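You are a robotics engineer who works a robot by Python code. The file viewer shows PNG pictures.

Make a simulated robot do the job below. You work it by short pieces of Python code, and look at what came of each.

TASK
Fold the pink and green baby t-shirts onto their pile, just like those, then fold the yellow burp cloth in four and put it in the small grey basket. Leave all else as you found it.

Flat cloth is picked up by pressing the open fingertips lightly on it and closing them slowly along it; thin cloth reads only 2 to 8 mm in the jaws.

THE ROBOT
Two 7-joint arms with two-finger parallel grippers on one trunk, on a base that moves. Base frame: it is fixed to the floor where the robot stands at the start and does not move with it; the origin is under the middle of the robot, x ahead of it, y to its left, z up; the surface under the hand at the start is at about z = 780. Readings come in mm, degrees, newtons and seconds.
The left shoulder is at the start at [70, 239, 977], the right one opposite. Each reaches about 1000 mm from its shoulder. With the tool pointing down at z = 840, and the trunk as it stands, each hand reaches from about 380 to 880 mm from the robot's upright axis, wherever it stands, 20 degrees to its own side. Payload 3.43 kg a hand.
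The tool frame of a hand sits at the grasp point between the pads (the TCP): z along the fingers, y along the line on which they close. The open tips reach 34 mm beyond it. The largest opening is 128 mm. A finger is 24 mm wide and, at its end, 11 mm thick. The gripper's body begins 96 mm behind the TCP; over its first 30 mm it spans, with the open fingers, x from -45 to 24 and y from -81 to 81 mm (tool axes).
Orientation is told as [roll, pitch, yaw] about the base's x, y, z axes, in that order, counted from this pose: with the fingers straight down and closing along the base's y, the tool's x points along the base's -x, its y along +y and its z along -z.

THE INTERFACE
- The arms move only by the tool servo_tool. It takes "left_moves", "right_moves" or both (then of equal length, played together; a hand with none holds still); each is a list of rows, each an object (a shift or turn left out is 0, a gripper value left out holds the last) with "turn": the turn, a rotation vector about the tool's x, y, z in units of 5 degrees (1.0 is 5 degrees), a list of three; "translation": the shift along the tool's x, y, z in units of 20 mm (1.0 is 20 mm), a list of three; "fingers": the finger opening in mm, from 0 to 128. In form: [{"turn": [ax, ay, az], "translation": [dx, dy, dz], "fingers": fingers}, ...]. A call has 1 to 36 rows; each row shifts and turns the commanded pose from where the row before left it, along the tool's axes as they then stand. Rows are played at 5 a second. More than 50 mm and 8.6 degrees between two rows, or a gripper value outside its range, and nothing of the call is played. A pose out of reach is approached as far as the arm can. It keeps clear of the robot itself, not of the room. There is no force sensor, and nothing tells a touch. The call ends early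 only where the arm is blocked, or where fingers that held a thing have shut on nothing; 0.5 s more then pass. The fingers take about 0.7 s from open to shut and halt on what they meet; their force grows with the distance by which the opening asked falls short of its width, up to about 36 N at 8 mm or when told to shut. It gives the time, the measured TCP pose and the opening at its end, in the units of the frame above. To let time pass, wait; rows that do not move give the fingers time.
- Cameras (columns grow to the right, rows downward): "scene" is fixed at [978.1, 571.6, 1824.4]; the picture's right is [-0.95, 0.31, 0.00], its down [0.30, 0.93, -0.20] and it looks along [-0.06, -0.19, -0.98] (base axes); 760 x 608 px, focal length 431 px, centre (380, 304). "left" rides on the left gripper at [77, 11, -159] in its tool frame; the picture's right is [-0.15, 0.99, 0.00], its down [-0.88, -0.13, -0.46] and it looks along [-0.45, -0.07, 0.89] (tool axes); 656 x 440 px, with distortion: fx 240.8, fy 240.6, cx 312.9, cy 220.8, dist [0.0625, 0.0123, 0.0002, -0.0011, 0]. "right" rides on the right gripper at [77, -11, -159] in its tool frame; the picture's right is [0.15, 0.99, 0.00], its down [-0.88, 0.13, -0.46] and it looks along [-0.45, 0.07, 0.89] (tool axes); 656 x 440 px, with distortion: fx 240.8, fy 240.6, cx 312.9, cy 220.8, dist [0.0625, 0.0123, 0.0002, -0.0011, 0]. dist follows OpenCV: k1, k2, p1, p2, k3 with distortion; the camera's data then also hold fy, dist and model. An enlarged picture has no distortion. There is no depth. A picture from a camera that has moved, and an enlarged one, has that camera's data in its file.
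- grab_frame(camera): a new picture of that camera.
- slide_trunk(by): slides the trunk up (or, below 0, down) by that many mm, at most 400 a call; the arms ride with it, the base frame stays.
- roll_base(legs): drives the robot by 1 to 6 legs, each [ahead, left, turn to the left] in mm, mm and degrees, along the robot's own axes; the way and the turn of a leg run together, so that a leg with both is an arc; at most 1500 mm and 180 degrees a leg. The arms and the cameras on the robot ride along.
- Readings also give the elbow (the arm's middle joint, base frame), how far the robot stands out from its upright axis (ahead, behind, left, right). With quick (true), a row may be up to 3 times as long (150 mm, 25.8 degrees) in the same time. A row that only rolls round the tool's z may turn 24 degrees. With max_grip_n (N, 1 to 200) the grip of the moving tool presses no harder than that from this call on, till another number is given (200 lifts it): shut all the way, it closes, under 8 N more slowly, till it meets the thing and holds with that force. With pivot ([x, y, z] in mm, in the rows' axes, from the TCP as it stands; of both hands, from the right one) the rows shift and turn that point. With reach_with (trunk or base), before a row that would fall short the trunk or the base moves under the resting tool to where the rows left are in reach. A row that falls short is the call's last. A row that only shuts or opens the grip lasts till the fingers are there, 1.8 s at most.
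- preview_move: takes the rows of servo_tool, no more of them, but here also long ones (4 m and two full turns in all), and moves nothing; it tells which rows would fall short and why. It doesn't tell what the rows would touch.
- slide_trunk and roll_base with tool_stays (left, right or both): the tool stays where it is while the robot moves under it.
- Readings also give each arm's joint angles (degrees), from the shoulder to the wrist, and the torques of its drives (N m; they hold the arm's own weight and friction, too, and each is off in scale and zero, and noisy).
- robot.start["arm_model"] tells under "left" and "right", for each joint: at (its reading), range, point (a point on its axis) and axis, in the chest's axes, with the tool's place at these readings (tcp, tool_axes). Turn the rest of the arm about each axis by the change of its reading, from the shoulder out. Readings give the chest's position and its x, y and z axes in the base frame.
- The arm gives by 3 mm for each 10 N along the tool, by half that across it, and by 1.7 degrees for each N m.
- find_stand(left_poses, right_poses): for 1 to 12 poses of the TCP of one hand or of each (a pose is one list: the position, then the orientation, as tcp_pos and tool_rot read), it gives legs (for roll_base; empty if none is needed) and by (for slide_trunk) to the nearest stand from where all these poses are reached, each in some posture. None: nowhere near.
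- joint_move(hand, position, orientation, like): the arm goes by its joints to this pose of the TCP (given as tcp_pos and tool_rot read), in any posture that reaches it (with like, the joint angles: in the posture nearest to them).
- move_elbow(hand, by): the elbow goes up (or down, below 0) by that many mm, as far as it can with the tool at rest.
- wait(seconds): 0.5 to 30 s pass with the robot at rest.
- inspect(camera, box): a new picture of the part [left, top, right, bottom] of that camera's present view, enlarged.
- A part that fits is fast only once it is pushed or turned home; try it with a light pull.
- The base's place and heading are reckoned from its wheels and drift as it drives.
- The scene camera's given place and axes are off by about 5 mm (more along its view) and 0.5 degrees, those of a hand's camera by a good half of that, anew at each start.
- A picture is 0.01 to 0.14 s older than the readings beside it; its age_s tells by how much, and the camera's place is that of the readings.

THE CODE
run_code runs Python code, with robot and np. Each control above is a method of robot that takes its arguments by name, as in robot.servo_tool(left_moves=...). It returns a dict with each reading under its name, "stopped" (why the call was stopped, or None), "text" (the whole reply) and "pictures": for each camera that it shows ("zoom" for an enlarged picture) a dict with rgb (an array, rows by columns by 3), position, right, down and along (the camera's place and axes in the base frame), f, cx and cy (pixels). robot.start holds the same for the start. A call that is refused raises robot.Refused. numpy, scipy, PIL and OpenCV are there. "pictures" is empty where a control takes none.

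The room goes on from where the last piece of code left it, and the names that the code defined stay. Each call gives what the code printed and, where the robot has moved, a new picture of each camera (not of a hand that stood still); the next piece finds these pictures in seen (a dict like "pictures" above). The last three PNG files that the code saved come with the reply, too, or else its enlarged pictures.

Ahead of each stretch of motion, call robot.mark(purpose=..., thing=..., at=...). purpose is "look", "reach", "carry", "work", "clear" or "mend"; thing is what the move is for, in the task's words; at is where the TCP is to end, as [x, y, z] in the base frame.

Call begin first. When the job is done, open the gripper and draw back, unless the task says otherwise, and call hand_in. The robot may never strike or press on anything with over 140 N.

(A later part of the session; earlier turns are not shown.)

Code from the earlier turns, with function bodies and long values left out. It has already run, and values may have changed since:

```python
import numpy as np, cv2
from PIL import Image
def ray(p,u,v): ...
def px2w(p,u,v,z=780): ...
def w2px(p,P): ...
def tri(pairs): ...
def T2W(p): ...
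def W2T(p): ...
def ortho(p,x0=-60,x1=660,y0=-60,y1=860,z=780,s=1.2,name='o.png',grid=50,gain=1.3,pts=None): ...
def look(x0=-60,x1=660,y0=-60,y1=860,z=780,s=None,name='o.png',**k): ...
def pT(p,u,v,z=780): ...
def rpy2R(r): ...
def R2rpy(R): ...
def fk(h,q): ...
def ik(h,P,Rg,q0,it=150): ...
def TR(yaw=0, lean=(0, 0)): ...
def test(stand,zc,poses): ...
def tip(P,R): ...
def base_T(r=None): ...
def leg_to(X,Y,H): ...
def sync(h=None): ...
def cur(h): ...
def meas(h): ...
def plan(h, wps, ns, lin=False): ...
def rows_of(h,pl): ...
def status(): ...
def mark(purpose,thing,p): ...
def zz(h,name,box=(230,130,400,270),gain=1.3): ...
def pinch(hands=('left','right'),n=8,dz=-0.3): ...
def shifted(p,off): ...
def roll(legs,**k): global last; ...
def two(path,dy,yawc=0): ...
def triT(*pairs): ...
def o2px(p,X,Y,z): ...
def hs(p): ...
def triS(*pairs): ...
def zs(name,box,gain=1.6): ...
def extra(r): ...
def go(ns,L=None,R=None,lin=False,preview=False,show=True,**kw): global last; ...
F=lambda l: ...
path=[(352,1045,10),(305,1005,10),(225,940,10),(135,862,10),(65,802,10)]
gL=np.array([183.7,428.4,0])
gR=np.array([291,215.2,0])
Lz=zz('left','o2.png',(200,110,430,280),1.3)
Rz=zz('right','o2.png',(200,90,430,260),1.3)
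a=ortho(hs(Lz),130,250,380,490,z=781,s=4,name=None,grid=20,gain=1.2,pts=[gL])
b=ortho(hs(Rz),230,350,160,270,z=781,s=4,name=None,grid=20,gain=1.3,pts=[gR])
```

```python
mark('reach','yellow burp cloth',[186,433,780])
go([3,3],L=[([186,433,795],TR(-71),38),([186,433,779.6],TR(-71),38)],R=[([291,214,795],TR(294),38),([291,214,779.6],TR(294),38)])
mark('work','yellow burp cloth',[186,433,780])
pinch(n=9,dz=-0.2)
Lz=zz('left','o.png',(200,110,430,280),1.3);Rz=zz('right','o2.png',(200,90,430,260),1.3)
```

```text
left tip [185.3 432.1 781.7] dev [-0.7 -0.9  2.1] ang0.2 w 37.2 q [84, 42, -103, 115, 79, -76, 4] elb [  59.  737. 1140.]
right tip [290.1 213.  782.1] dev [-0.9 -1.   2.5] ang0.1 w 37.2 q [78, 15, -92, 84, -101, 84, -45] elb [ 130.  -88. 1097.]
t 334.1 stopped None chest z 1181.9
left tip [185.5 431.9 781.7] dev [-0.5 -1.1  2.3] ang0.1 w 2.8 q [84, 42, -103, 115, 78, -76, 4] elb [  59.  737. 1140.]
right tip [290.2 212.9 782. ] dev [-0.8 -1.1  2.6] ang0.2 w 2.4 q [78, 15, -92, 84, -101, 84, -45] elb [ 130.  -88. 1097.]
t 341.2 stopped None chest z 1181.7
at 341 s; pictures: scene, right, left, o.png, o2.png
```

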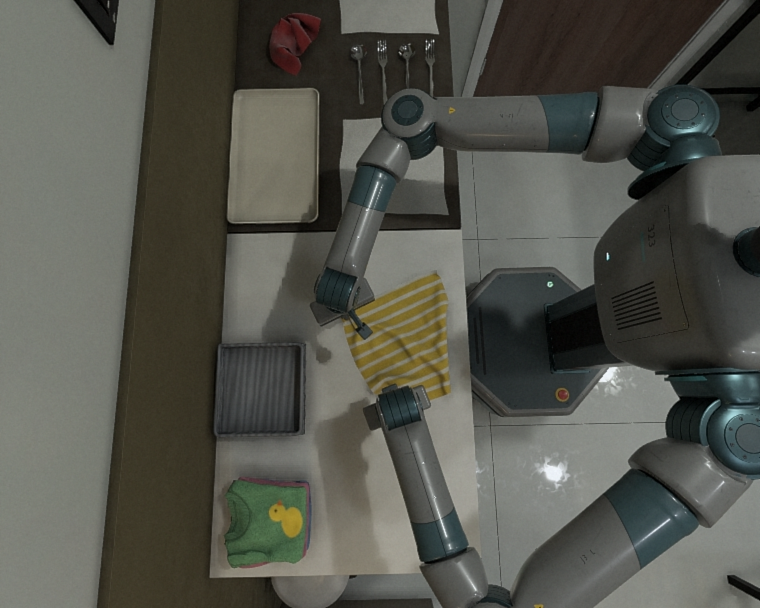

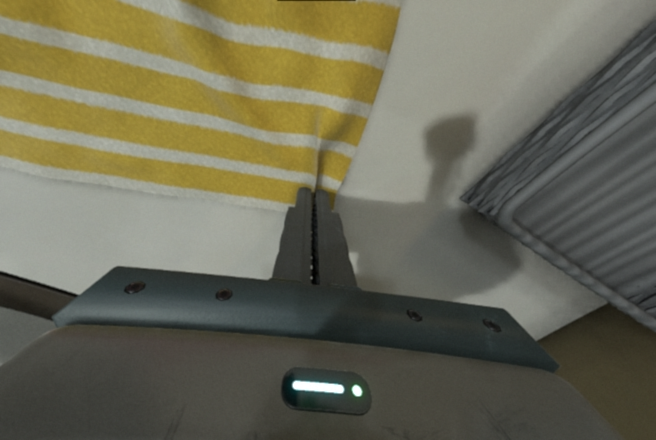

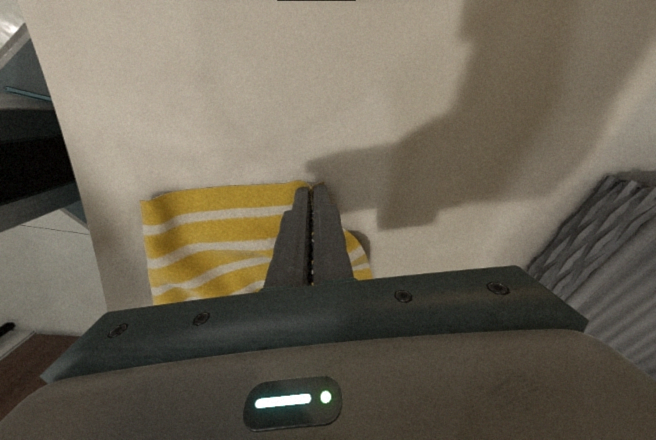

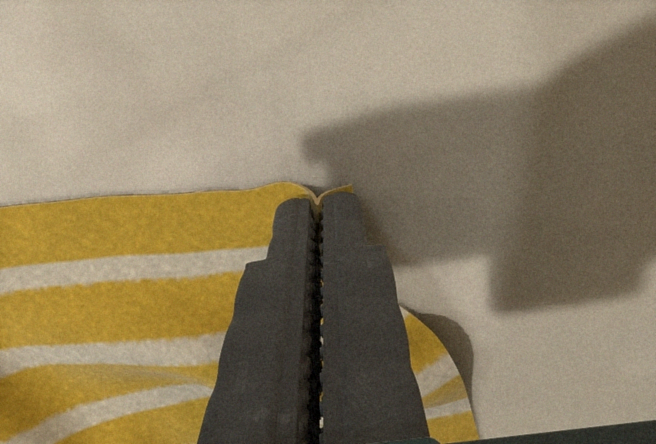

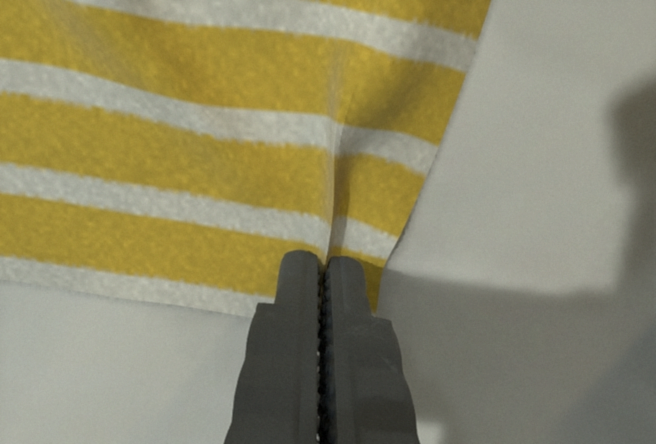

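```python
mark('work','yellow burp cloth',[345,440,1075])
go([6,6,6],L=[([205,437,890],TR(-75),None),([265,440,1005],TR(-85,(3,0)),None),([345,440,1075],TR(-90,(8,0)),None)],
 R=[([285,205,890],TR(288),None),([300,189,1005],TR(277,(3,0)),None),([345,185,1075],TR(270,(8,0)),None)])
zs('o.png',(250,240,400,440));Lz=zz('left','o2.png',(200,100,450,300),1.4);Rz=zz('right','o3.png',(180,0,480,260),1.5)
```

```text
left tip [ 344.5  439.1 1075. ] dev [-0.5 -0.9  0. ] ang0.2 w 2.8 q [107, 35, -92, 88, 97, -94, -36] elb [  76.  691. 1288.]
right tip [ 344.   183.1 1075.6] dev [-1.  -1.9  0.6] ang0.2 w 2.4 q [101, 17, -81, 81, -89, 100, -26] elb [ 128. -101. 1263.]
t 345.4 stopped None chest z 1178.6
at 347 s; pictures: scene, right, left, o.png, o2.png, o3.png
```

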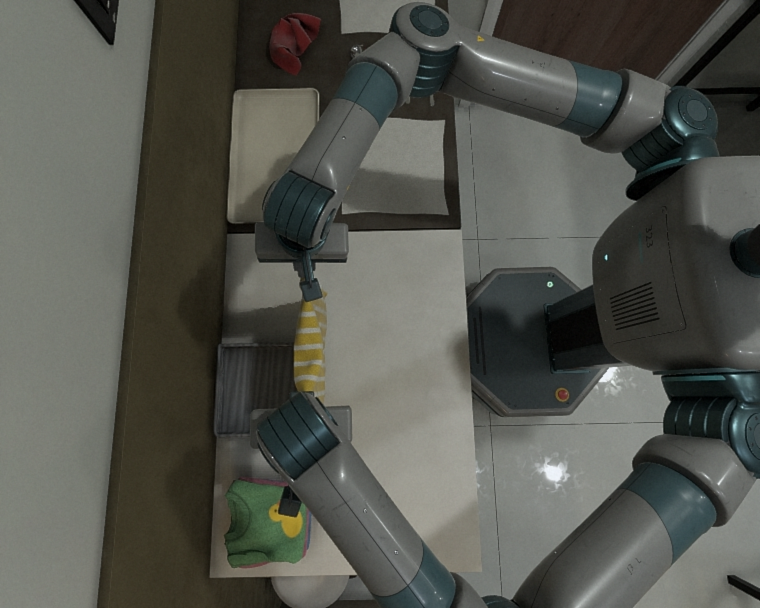

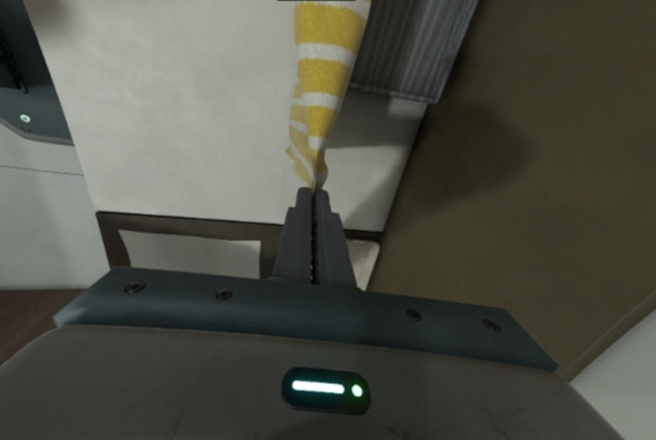

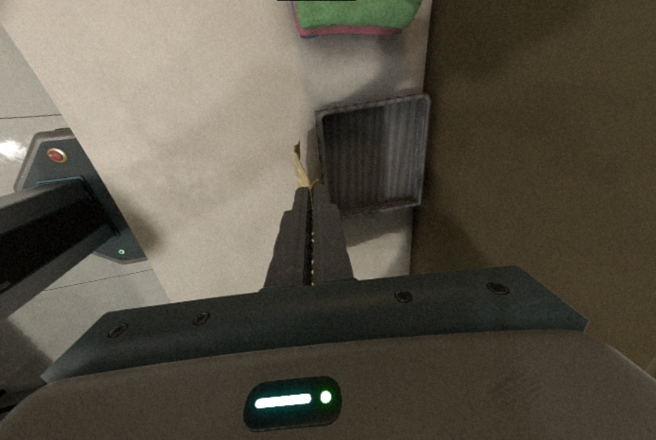

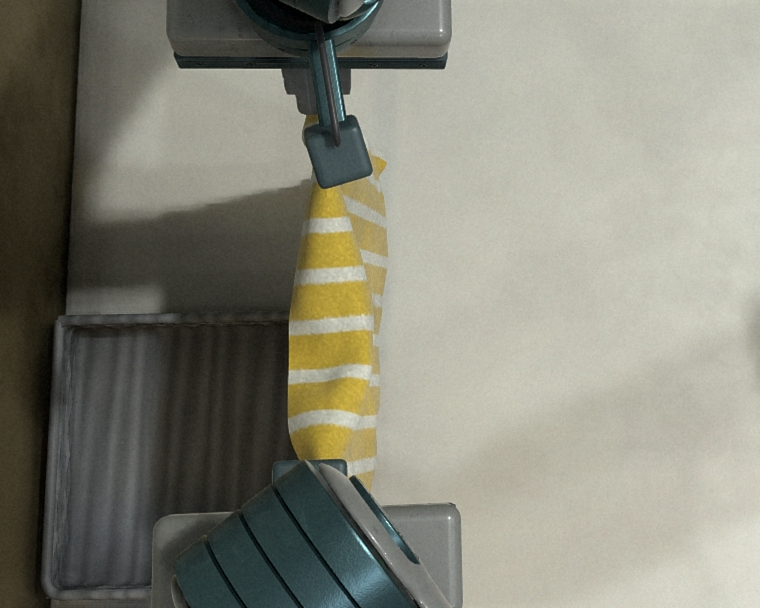

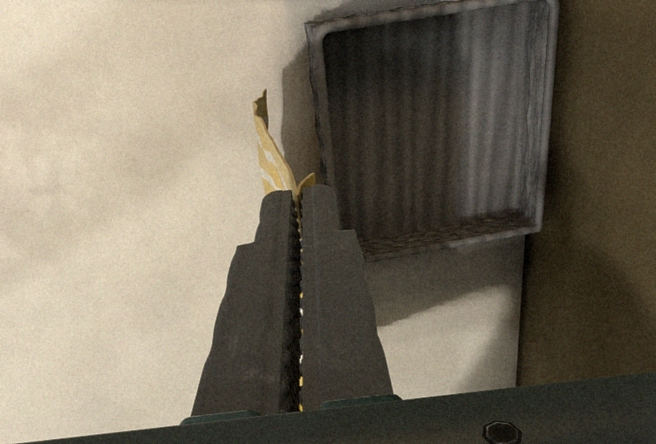

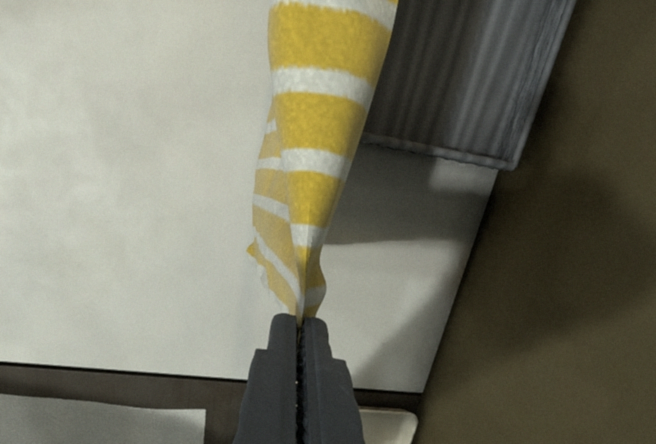

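```python
mark('work','yellow burp cloth',[140,442,860])
path=[(370,1042,8),(328,1010,8),(255,945,5),(185,890,0),(135,862,0)]
go([4,4,4,4,4],L=[([x,442,z],TR(-90,(l,0)),None) for x,z,l in path],R=[([x,183,z],TR(270,(l,0)),None) for x,z,l in path])
p=look(60,420,120,500,z=782,name='o.png',grid=20,gain=1.6);Lz=zz('left','o2.png',(250,100,560,300),1.4);Rz=zz('right','o3.png',(230,0,620,260),1.5)
```

```text
left tip [134.6 441.1 862.2] dev [-0.4 -0.9  0.2] ang0.2 w 2.8 q [92, 47, -100, 127, 85, -82, -9] elb [  38.  765. 1184.]
right tip [134.2 181.9 862.5] dev [-0.8 -1.1  0.5] ang0.1 w 2.4 q [83, 25, -90, 120, -97, 91, 4] elb [ 117. -157. 1133.]
t 351.3 stopped None chest z 1179.2
at 351 s; pictures: scene, right, left, o.png, o2.png, o3.png
```

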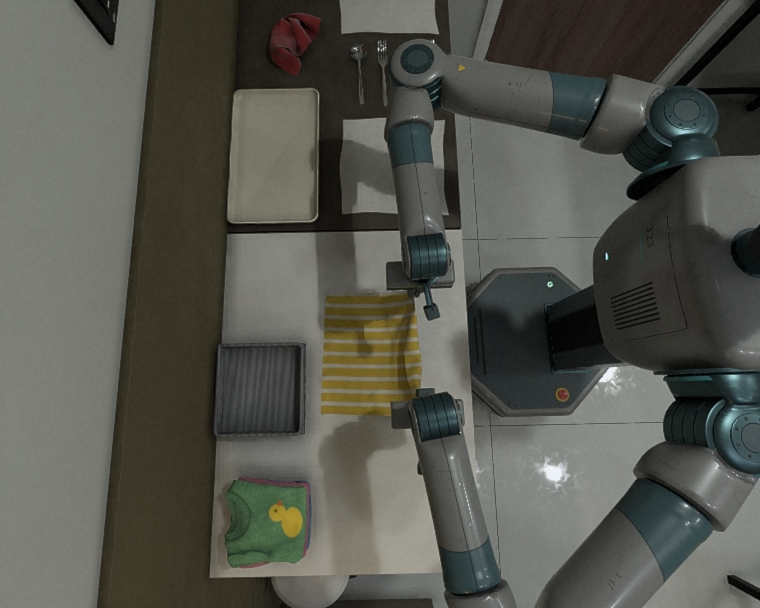

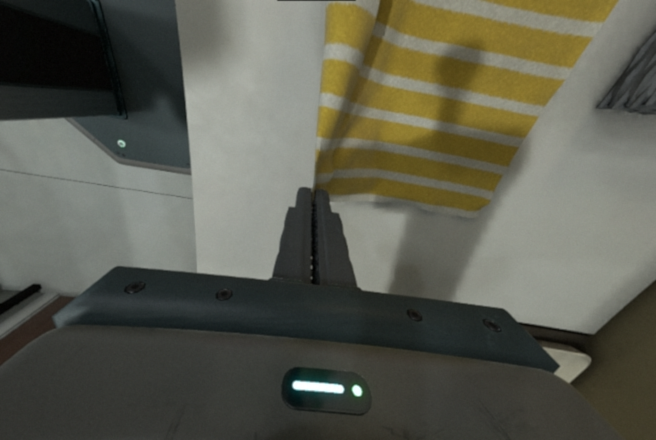

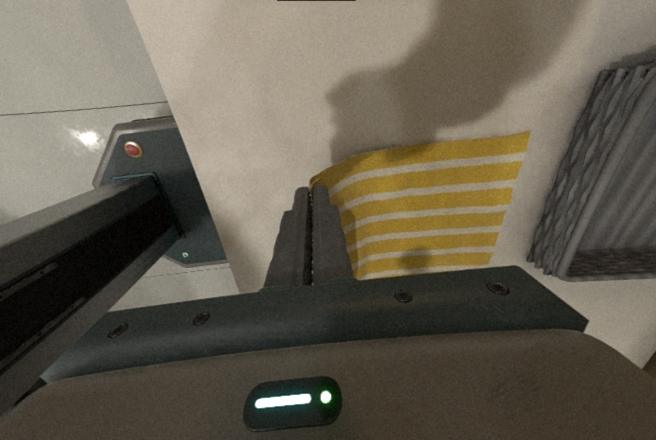

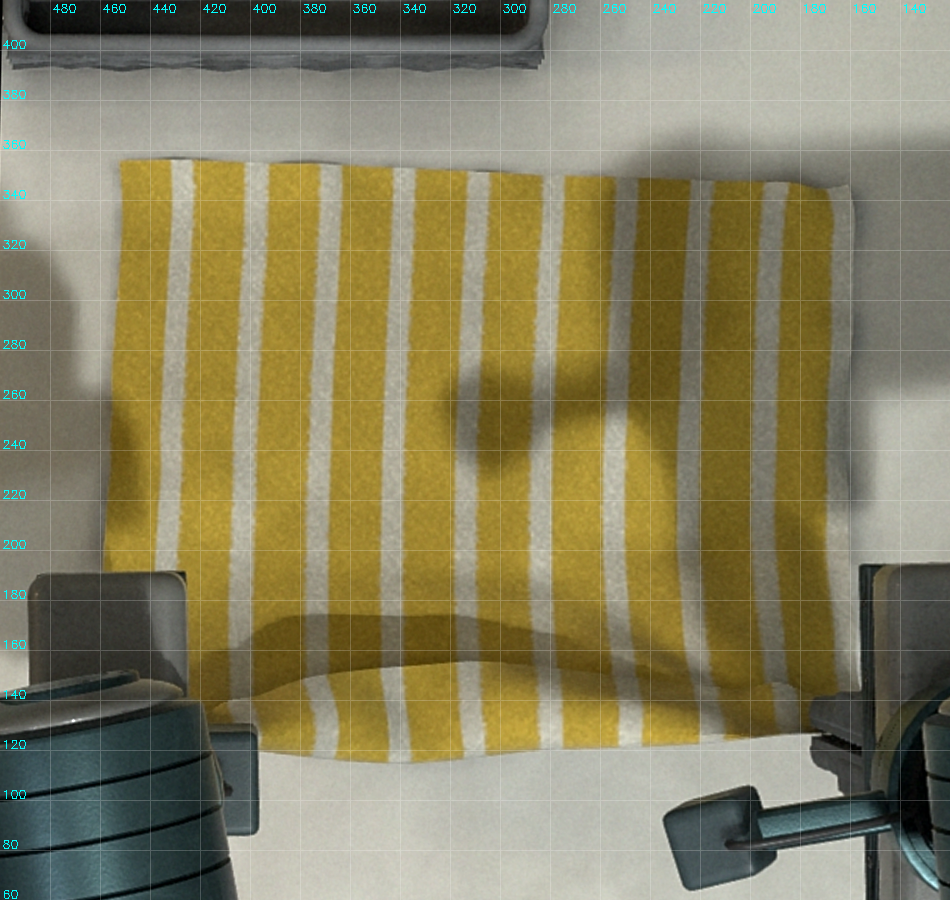

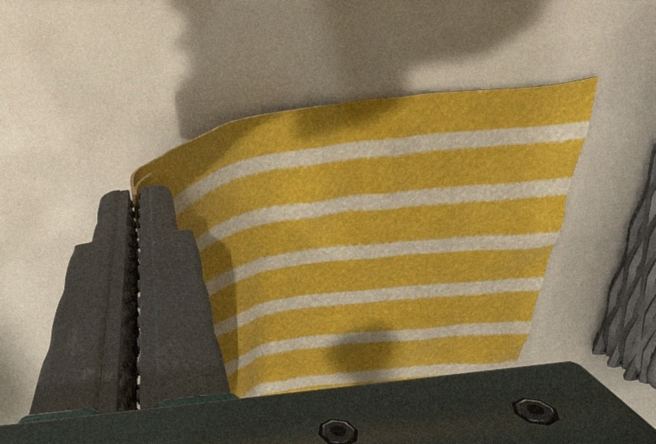

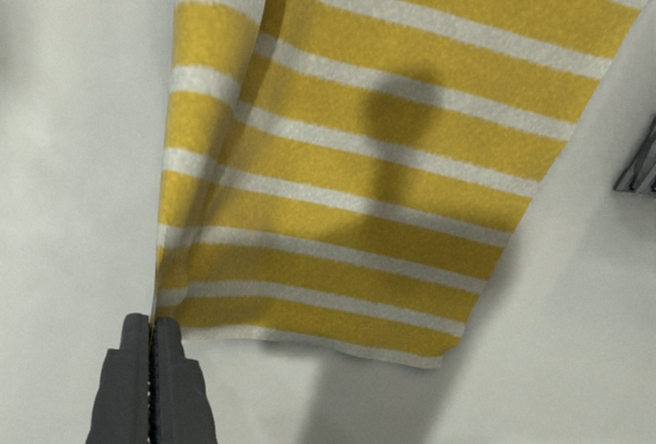

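```python
mark('work','yellow burp cloth',[314,436,799])
path=[(200,878,5),(268,852,12),(300,820,15),(309,799,15)]
go([4,4,3,3],L=[([x+5,y,z],TR(-92,(l,0)),None) for (x,z,l),y in zip(path,[440,438,436.5,436])],R=[([x-5,y,z],TR(268,(l,0)),None) for (x,z,l),y in zip(path,[182,180,178.5,178])])
p=look(140,420,120,500,z=785,name='o.png',grid=20,gain=1.6);Lz=zz('left','o2.png',(130,100,440,300),1.4);Rz=zz('right','o3.png',(100,0,490,260),1.5)
```

```text
left tip [313.2 434.6 800. ] dev [-0.8 -1.4  1. ] ang0.0 w 2.8 q [85, 39, -101, 104, 68, -71, -21] elb [  72.  721. 1145.]
right tip [303.4 176.4 799.7] dev [-0.6 -1.6  0.7] ang0.2 w 2.4 q [79, 23, -94, 100, -116, 81, -9] elb [ 117. -142. 1105.]
t 354.8 stopped None chest z 1182.1
at 355 s; pictures: scene, right, left, o.png, o2.png, o3.png
```

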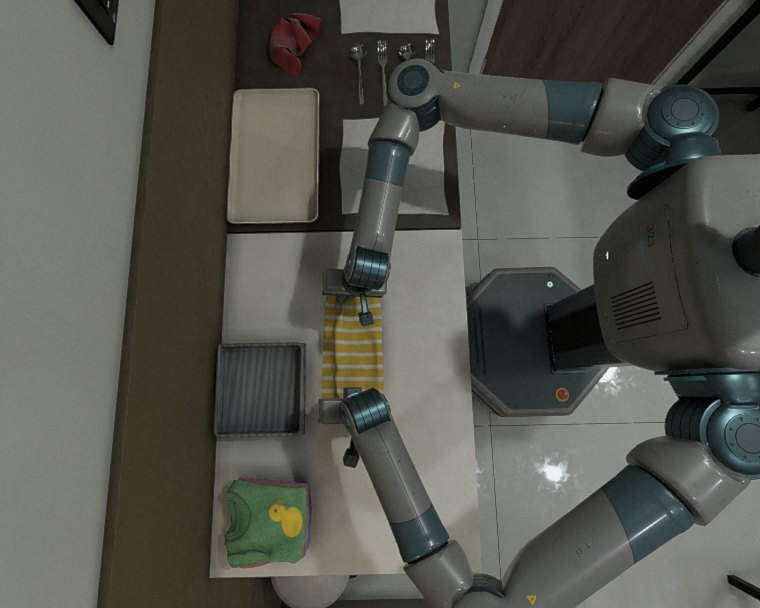

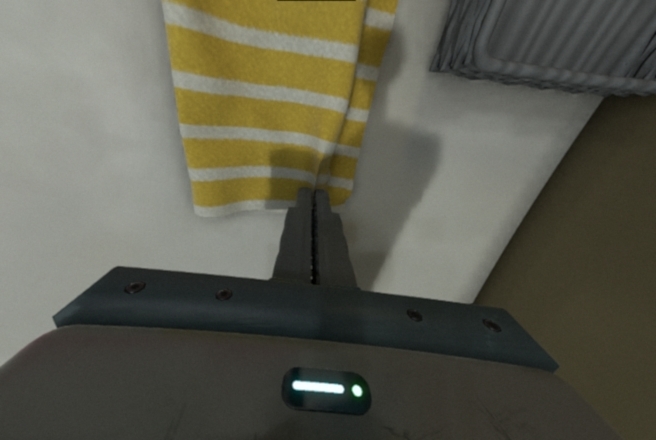

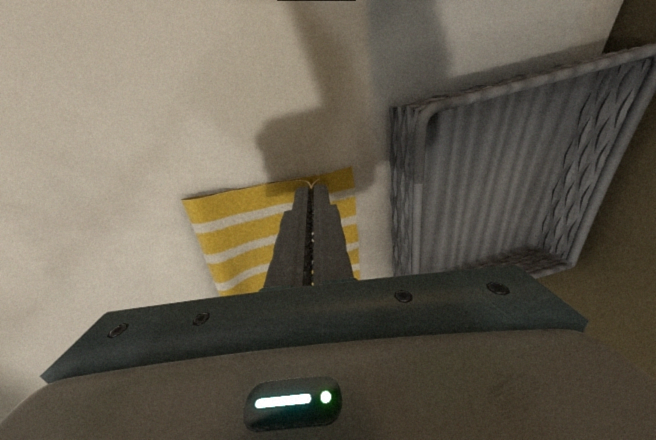

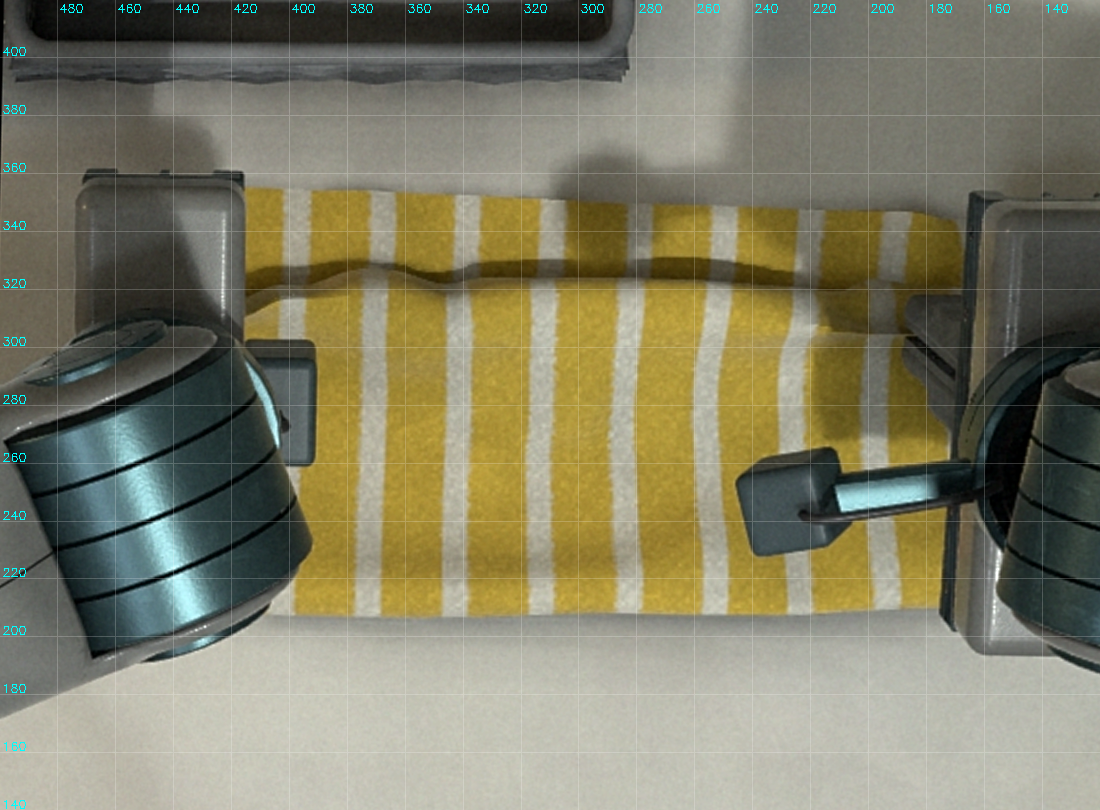

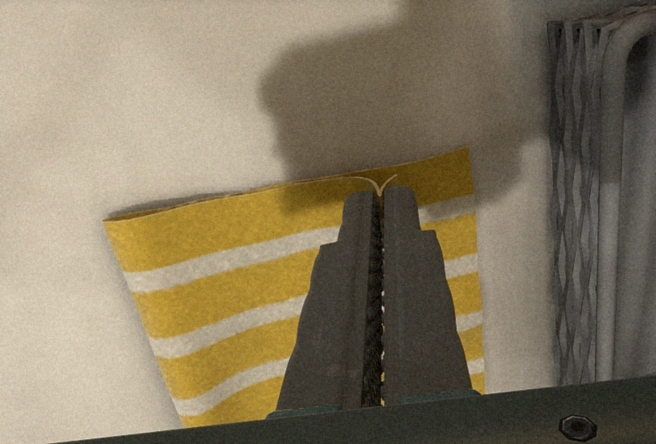

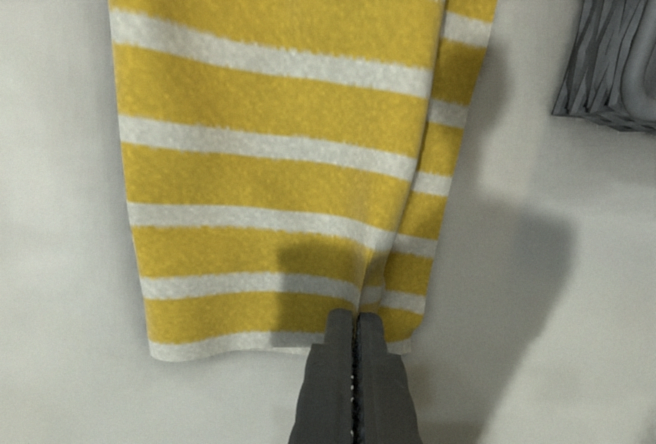

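```python
mark('clear','yellow burp cloth',[290,460,860])
go([4,3,5],L=[([316,436,799],None,36),([308,437,830],None,44),([230,440,865],TR(-62,(4,0)),52)],R=[([306,178,799],None,36),([298,177,830],None,44),([315,170,865],TR(238,(4,0)),52)])
p=look(140,420,120,500,z=785,name='o.png',grid=20,gain=1.6);Lz=zz('left','o2.png',(180,100,520,300),1.4);Rz=zz('right','o3.png',(100,0,490,260),1.5)
```

```text
left tip [229.2 439.  865.2] dev [-0.8 -1.   0.2] ang0.2 w 50.4 q [90, 43, -97, 113, 83, -82, 9] elb [  57.  742. 1176.]
right tip [314.2 168.8 865.7] dev [-0.8 -1.2  0.7] ang0.1 w 50.4 q [84, 21, -86, 89, -100, 90, 10] elb [ 126. -130. 1135.]
t 358.1 stopped None chest z 1179.0
at 358 s; pictures: scene, right, left, o.png, o2.png, o3.png
```

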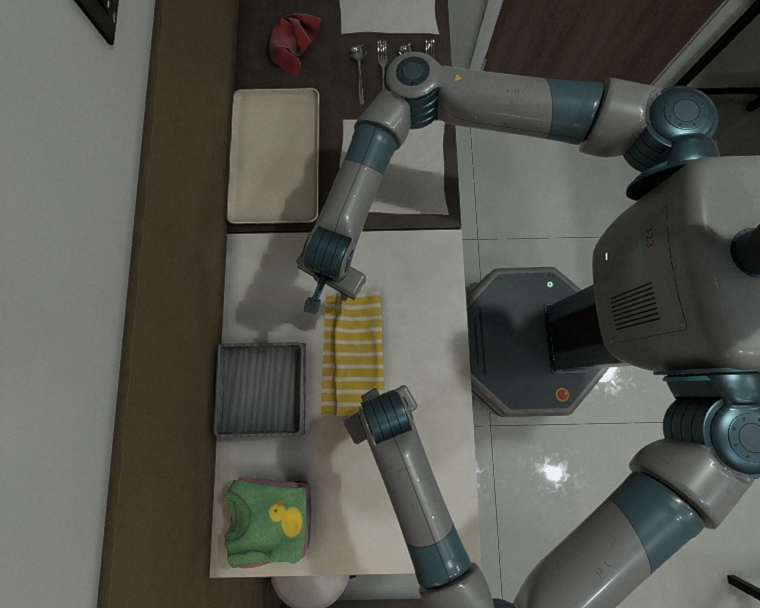

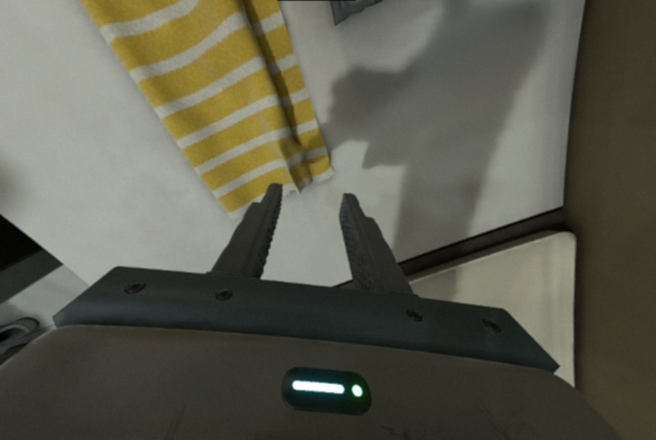

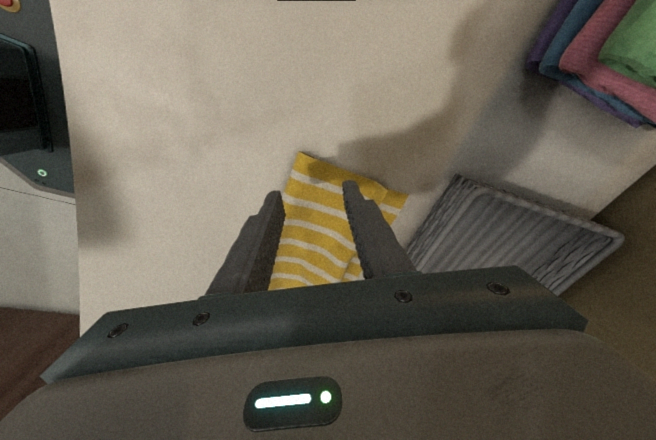

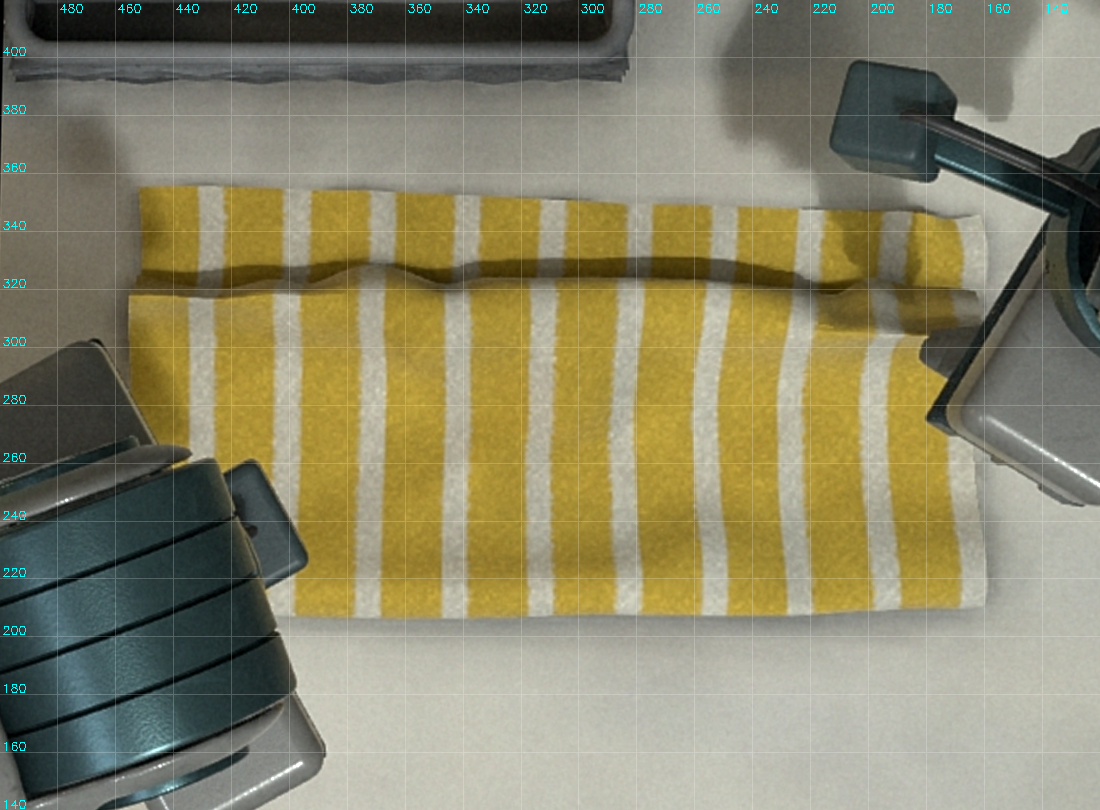

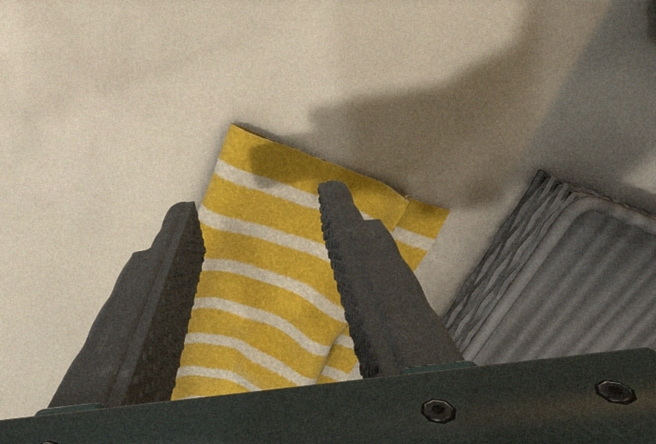

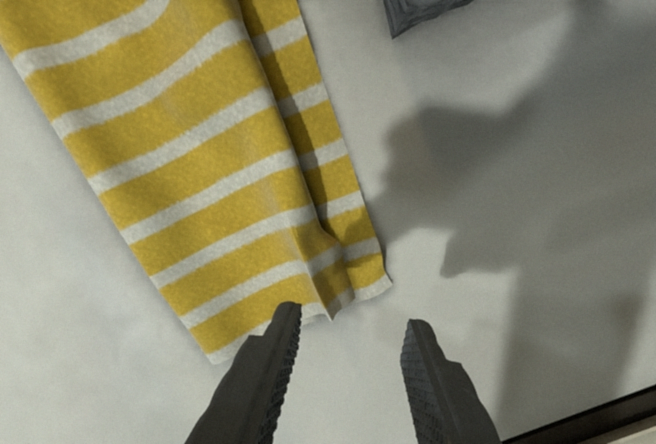

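```python
print('L crease');triS((hs(Lz),(408,198)),(p,o2px(p,318,455,785)))
print('L bottom corner');print(pT(hs(Lz),448,209,781))
print('R crease at stripe 2');triS((hs(Rz),(306,266)),(p,o2px(p,304,198,785)))
print('R bottom corner');print(pT(hs(Rz),393,284,781))
Lz2=zz('left','o.png',(350,160,430,230),1.4);Rz2=zz('right','o2.png',(255,125,355,205),1.5)
```

```text
L crease
[316.1 454.2 806.4] [array([-0.7,  0.4]), array([-0.4,  0.6])]
L bottom corner
[357.34624281 450.01130165 781.        ]
R crease at stripe 2
[300.8 201.6 820.2] [array([-2. , -5.5]), array([ 0.4, -5. ])]
R bottom corner
[342.83386427 156.69417791 781.        ]
at 358 s; pictures: o.png, o2.png
```

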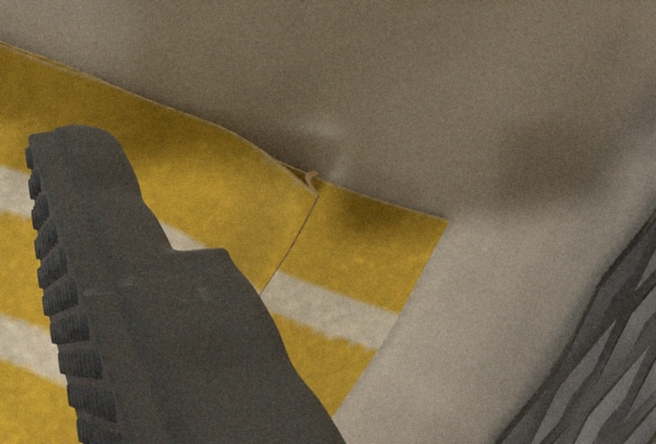

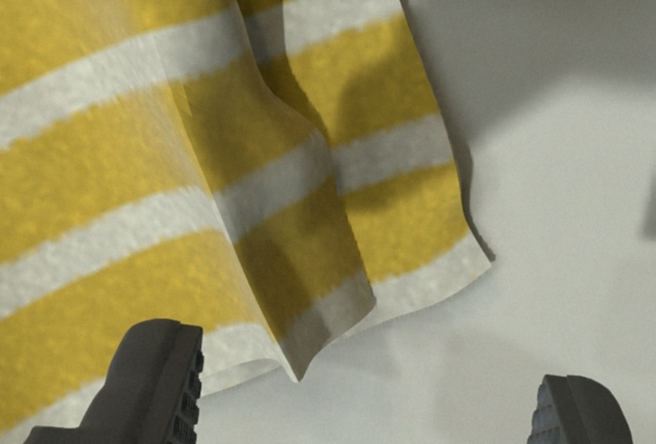

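```python
mark('mend','yellow burp cloth',[315,437,799])
go([6,4],L=[([310,438,835],TR(-88),34),([315,438,798],TR(-90),30)],R=[([304,176,835],TR(265),34),([304,178,798],TR(268),30)])
Lz=zz('left','o.png',(240,130,400,250),1.4);Rz=zz('right','o2.png',(230,110,390,230),1.5)
```

```text
left tip [314.8 436.2 798. ] dev [-0.2 -1.8  0. ] ang0.2 w 29.6 q [85, 35, -98, 89, 86, -78, -34] elb [  91.  690. 1140.]
right tip [303.8 176.6 798.7] dev [-0.2 -1.4  0.7] ang0.2 w 31.2 q [79, 19, -90, 85, -100, 86, -22] elb [ 125. -116. 1103.]
t 360.5 stopped None chest z 1179.4
at 360 s; pictures: scene, right, left, o.png, o2.png
```

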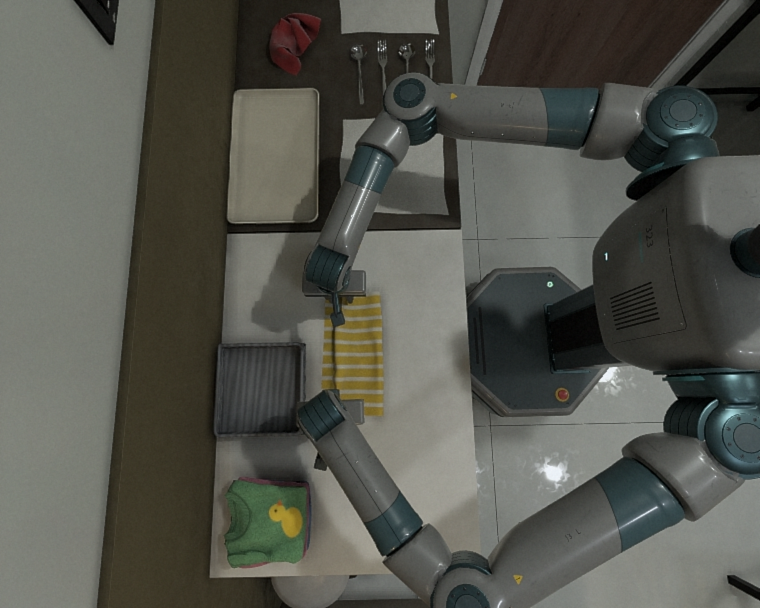

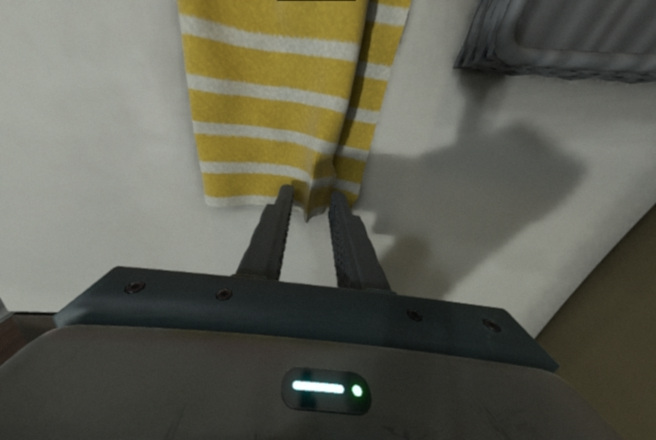

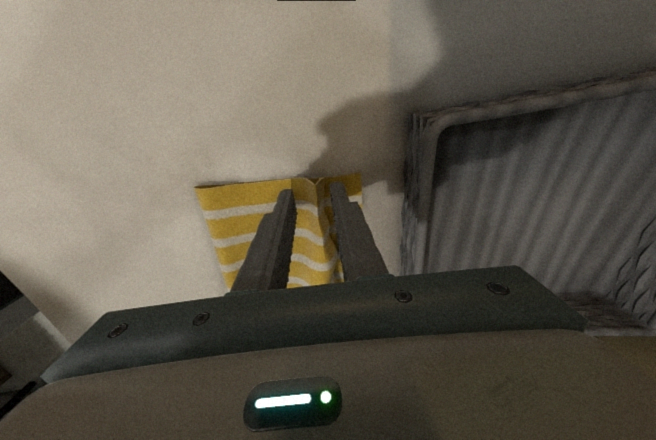

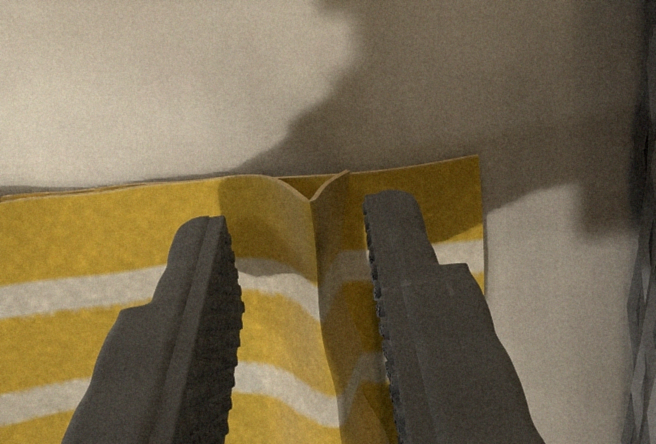

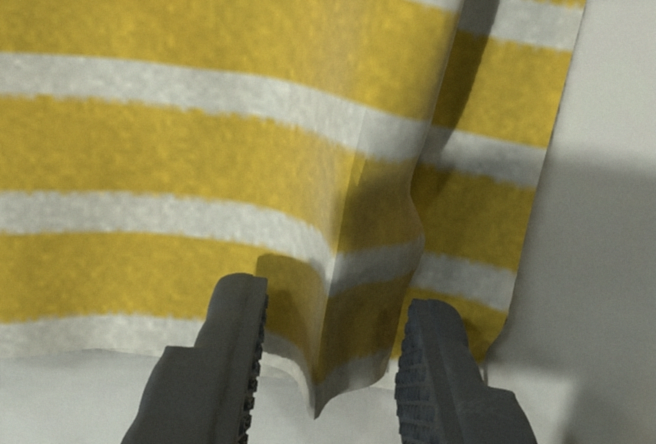

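```python
pinch(n=4,dz=0.3)
mark('mend','yellow burp cloth',[333,437,790])
path=[(22,812,16),(31,803,28),(19,790,32)]
go([4,3,4],L=[([315+d,437.5,z],TR(-91,(l,0)),None) for d,z,l in path],R=[([305+d,178,z],TR(268,(l,0)),None) for d,z,l in path])
p=look(140,420,120,500,z=785,name='o.png',grid=20,gain=1.6);Lz=zz('left','o2.png',(220,120,420,260),1.4);Rz=zz('right','o3.png',(170,20,450,240),1.5)
```

```text
left tip [314.9 436.9 798.5] dev [-0.1 -1.1  0.2] ang0.5 w 2.0 q [85, 35, -98, 90, 85, -79, -34] elb [  91.  690. 1141.]
right tip [303.8 176.7 798.6] dev [-0.2 -1.3  0.3] ang0.4 w 2.4 q [79, 20, -90, 85, -100, 85, -22] elb [ 125. -118. 1102.]
t 362.5 stopped None chest z 1179.4
left tip [334.1 436.  789.8] dev [ 0.1 -1.5 -0.2] ang0.3 w 2.0 q [80, 42, -102, 112, 43, -69, -8] elb [  56.  736. 1115.]
right tip [323.8 177.2 790.6] dev [-0.2 -0.8  0.6] ang0.2 w 2.4 q [76, 24, -97, 107, -139, 80, 2] elb [ 109. -150. 1080.]
t 365.1 stopped None chest z 1180.9
at 365 s; pictures: scene, right, left, o.png, o2.png, o3.png
```

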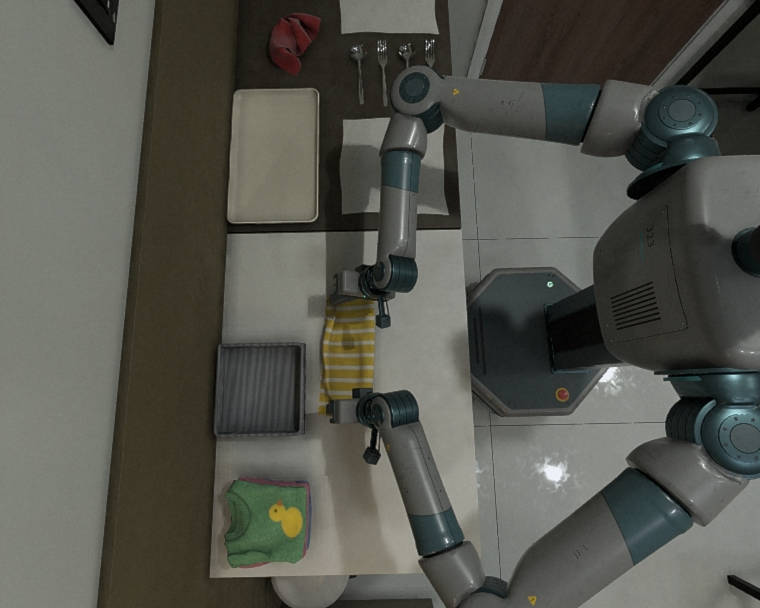

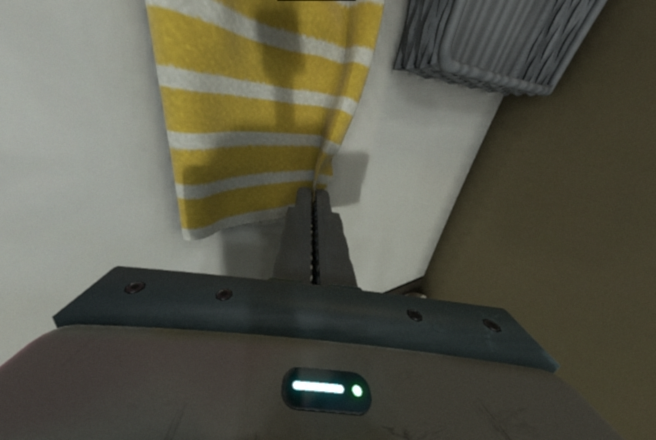

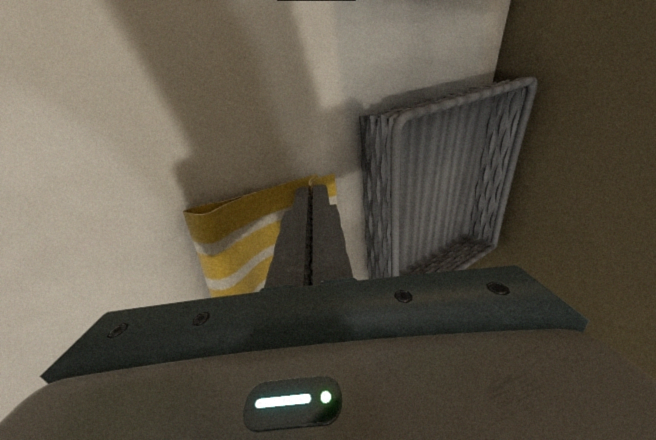

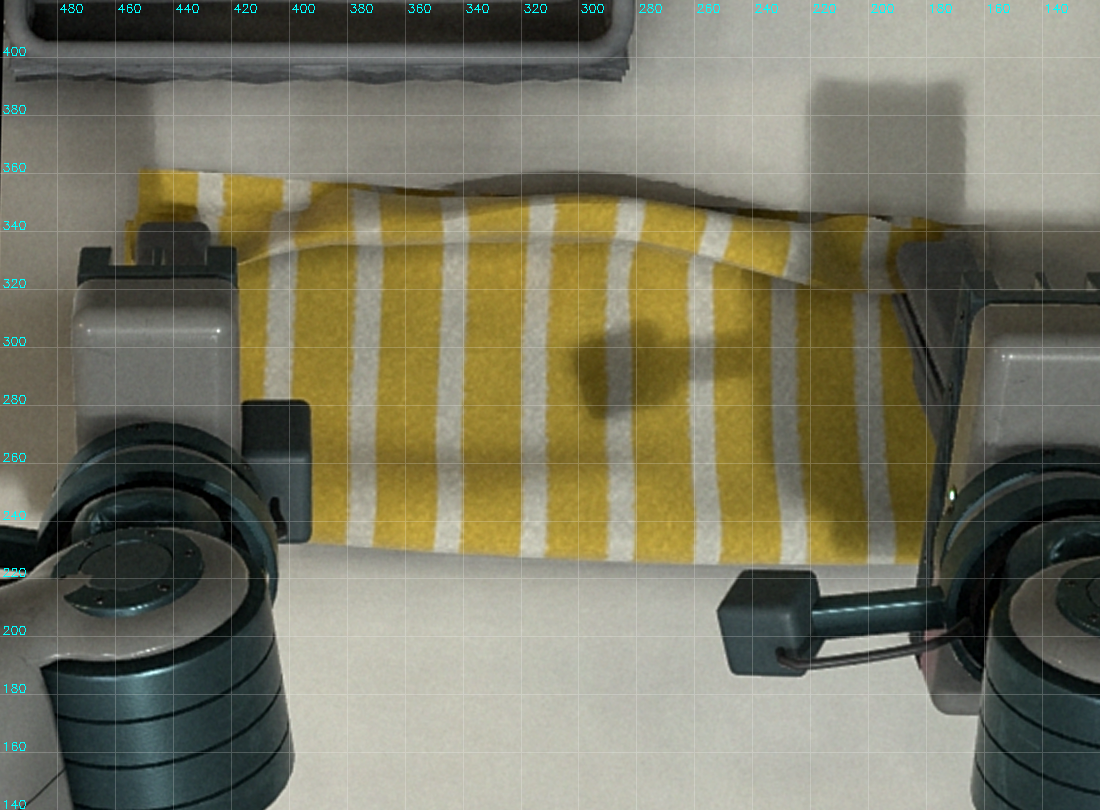

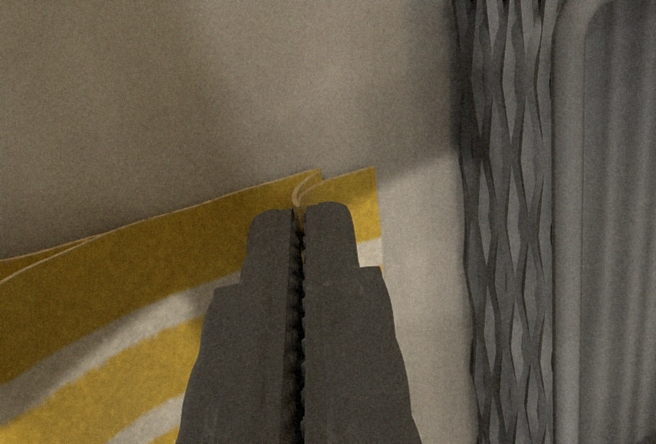

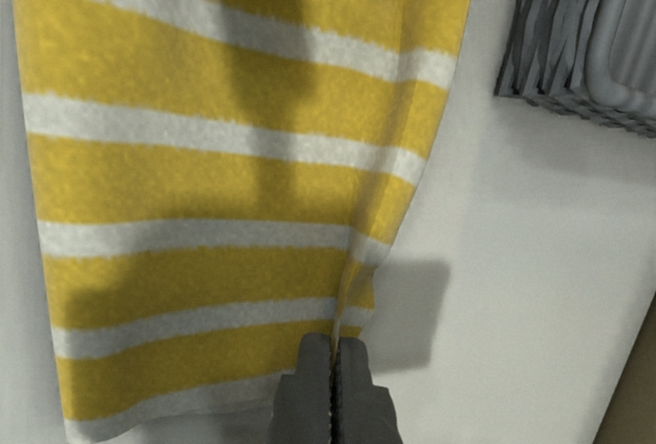

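```python
mark('mend','yellow burp cloth',[329,437,791])
path=[(300,845,26),(252,875,22),(295,850,28),(317,815,33),(323,791,34)]
go([4,4,4,3,3],L=[([x+6,437.5,z],TR(-92,(l,0)),None) for x,z,l in path],R=[([x-6,178,z],TR(268,(l,0)),None) for x,z,l in path])
p=look(140,420,120,500,z=785,name='o.png',grid=20,gain=1.6);Lz=zz('left','o2.png',(220,120,420,260),1.4);Rz=zz('right','o3.png',(170,20,450,240),1.5)
```

```text
left tip [328.3 436.3 791.2] dev [-0.7 -1.2  0.2] ang0.2 w 2.0 q [80, 43, -103, 114, 39, -69, -6] elb [  53.  740. 1112.]
right tip [316.7 176.7 791.9] dev [-0.3 -1.3  0.9] ang0.3 w 2.4 q [76, 24, -98, 110, -141, 82, 4] elb [ 108. -152. 1077.]
t 369.2 stopped None chest z 1179.1
at 369 s; pictures: scene, right, left, o.png, o2.png, o3.png
```

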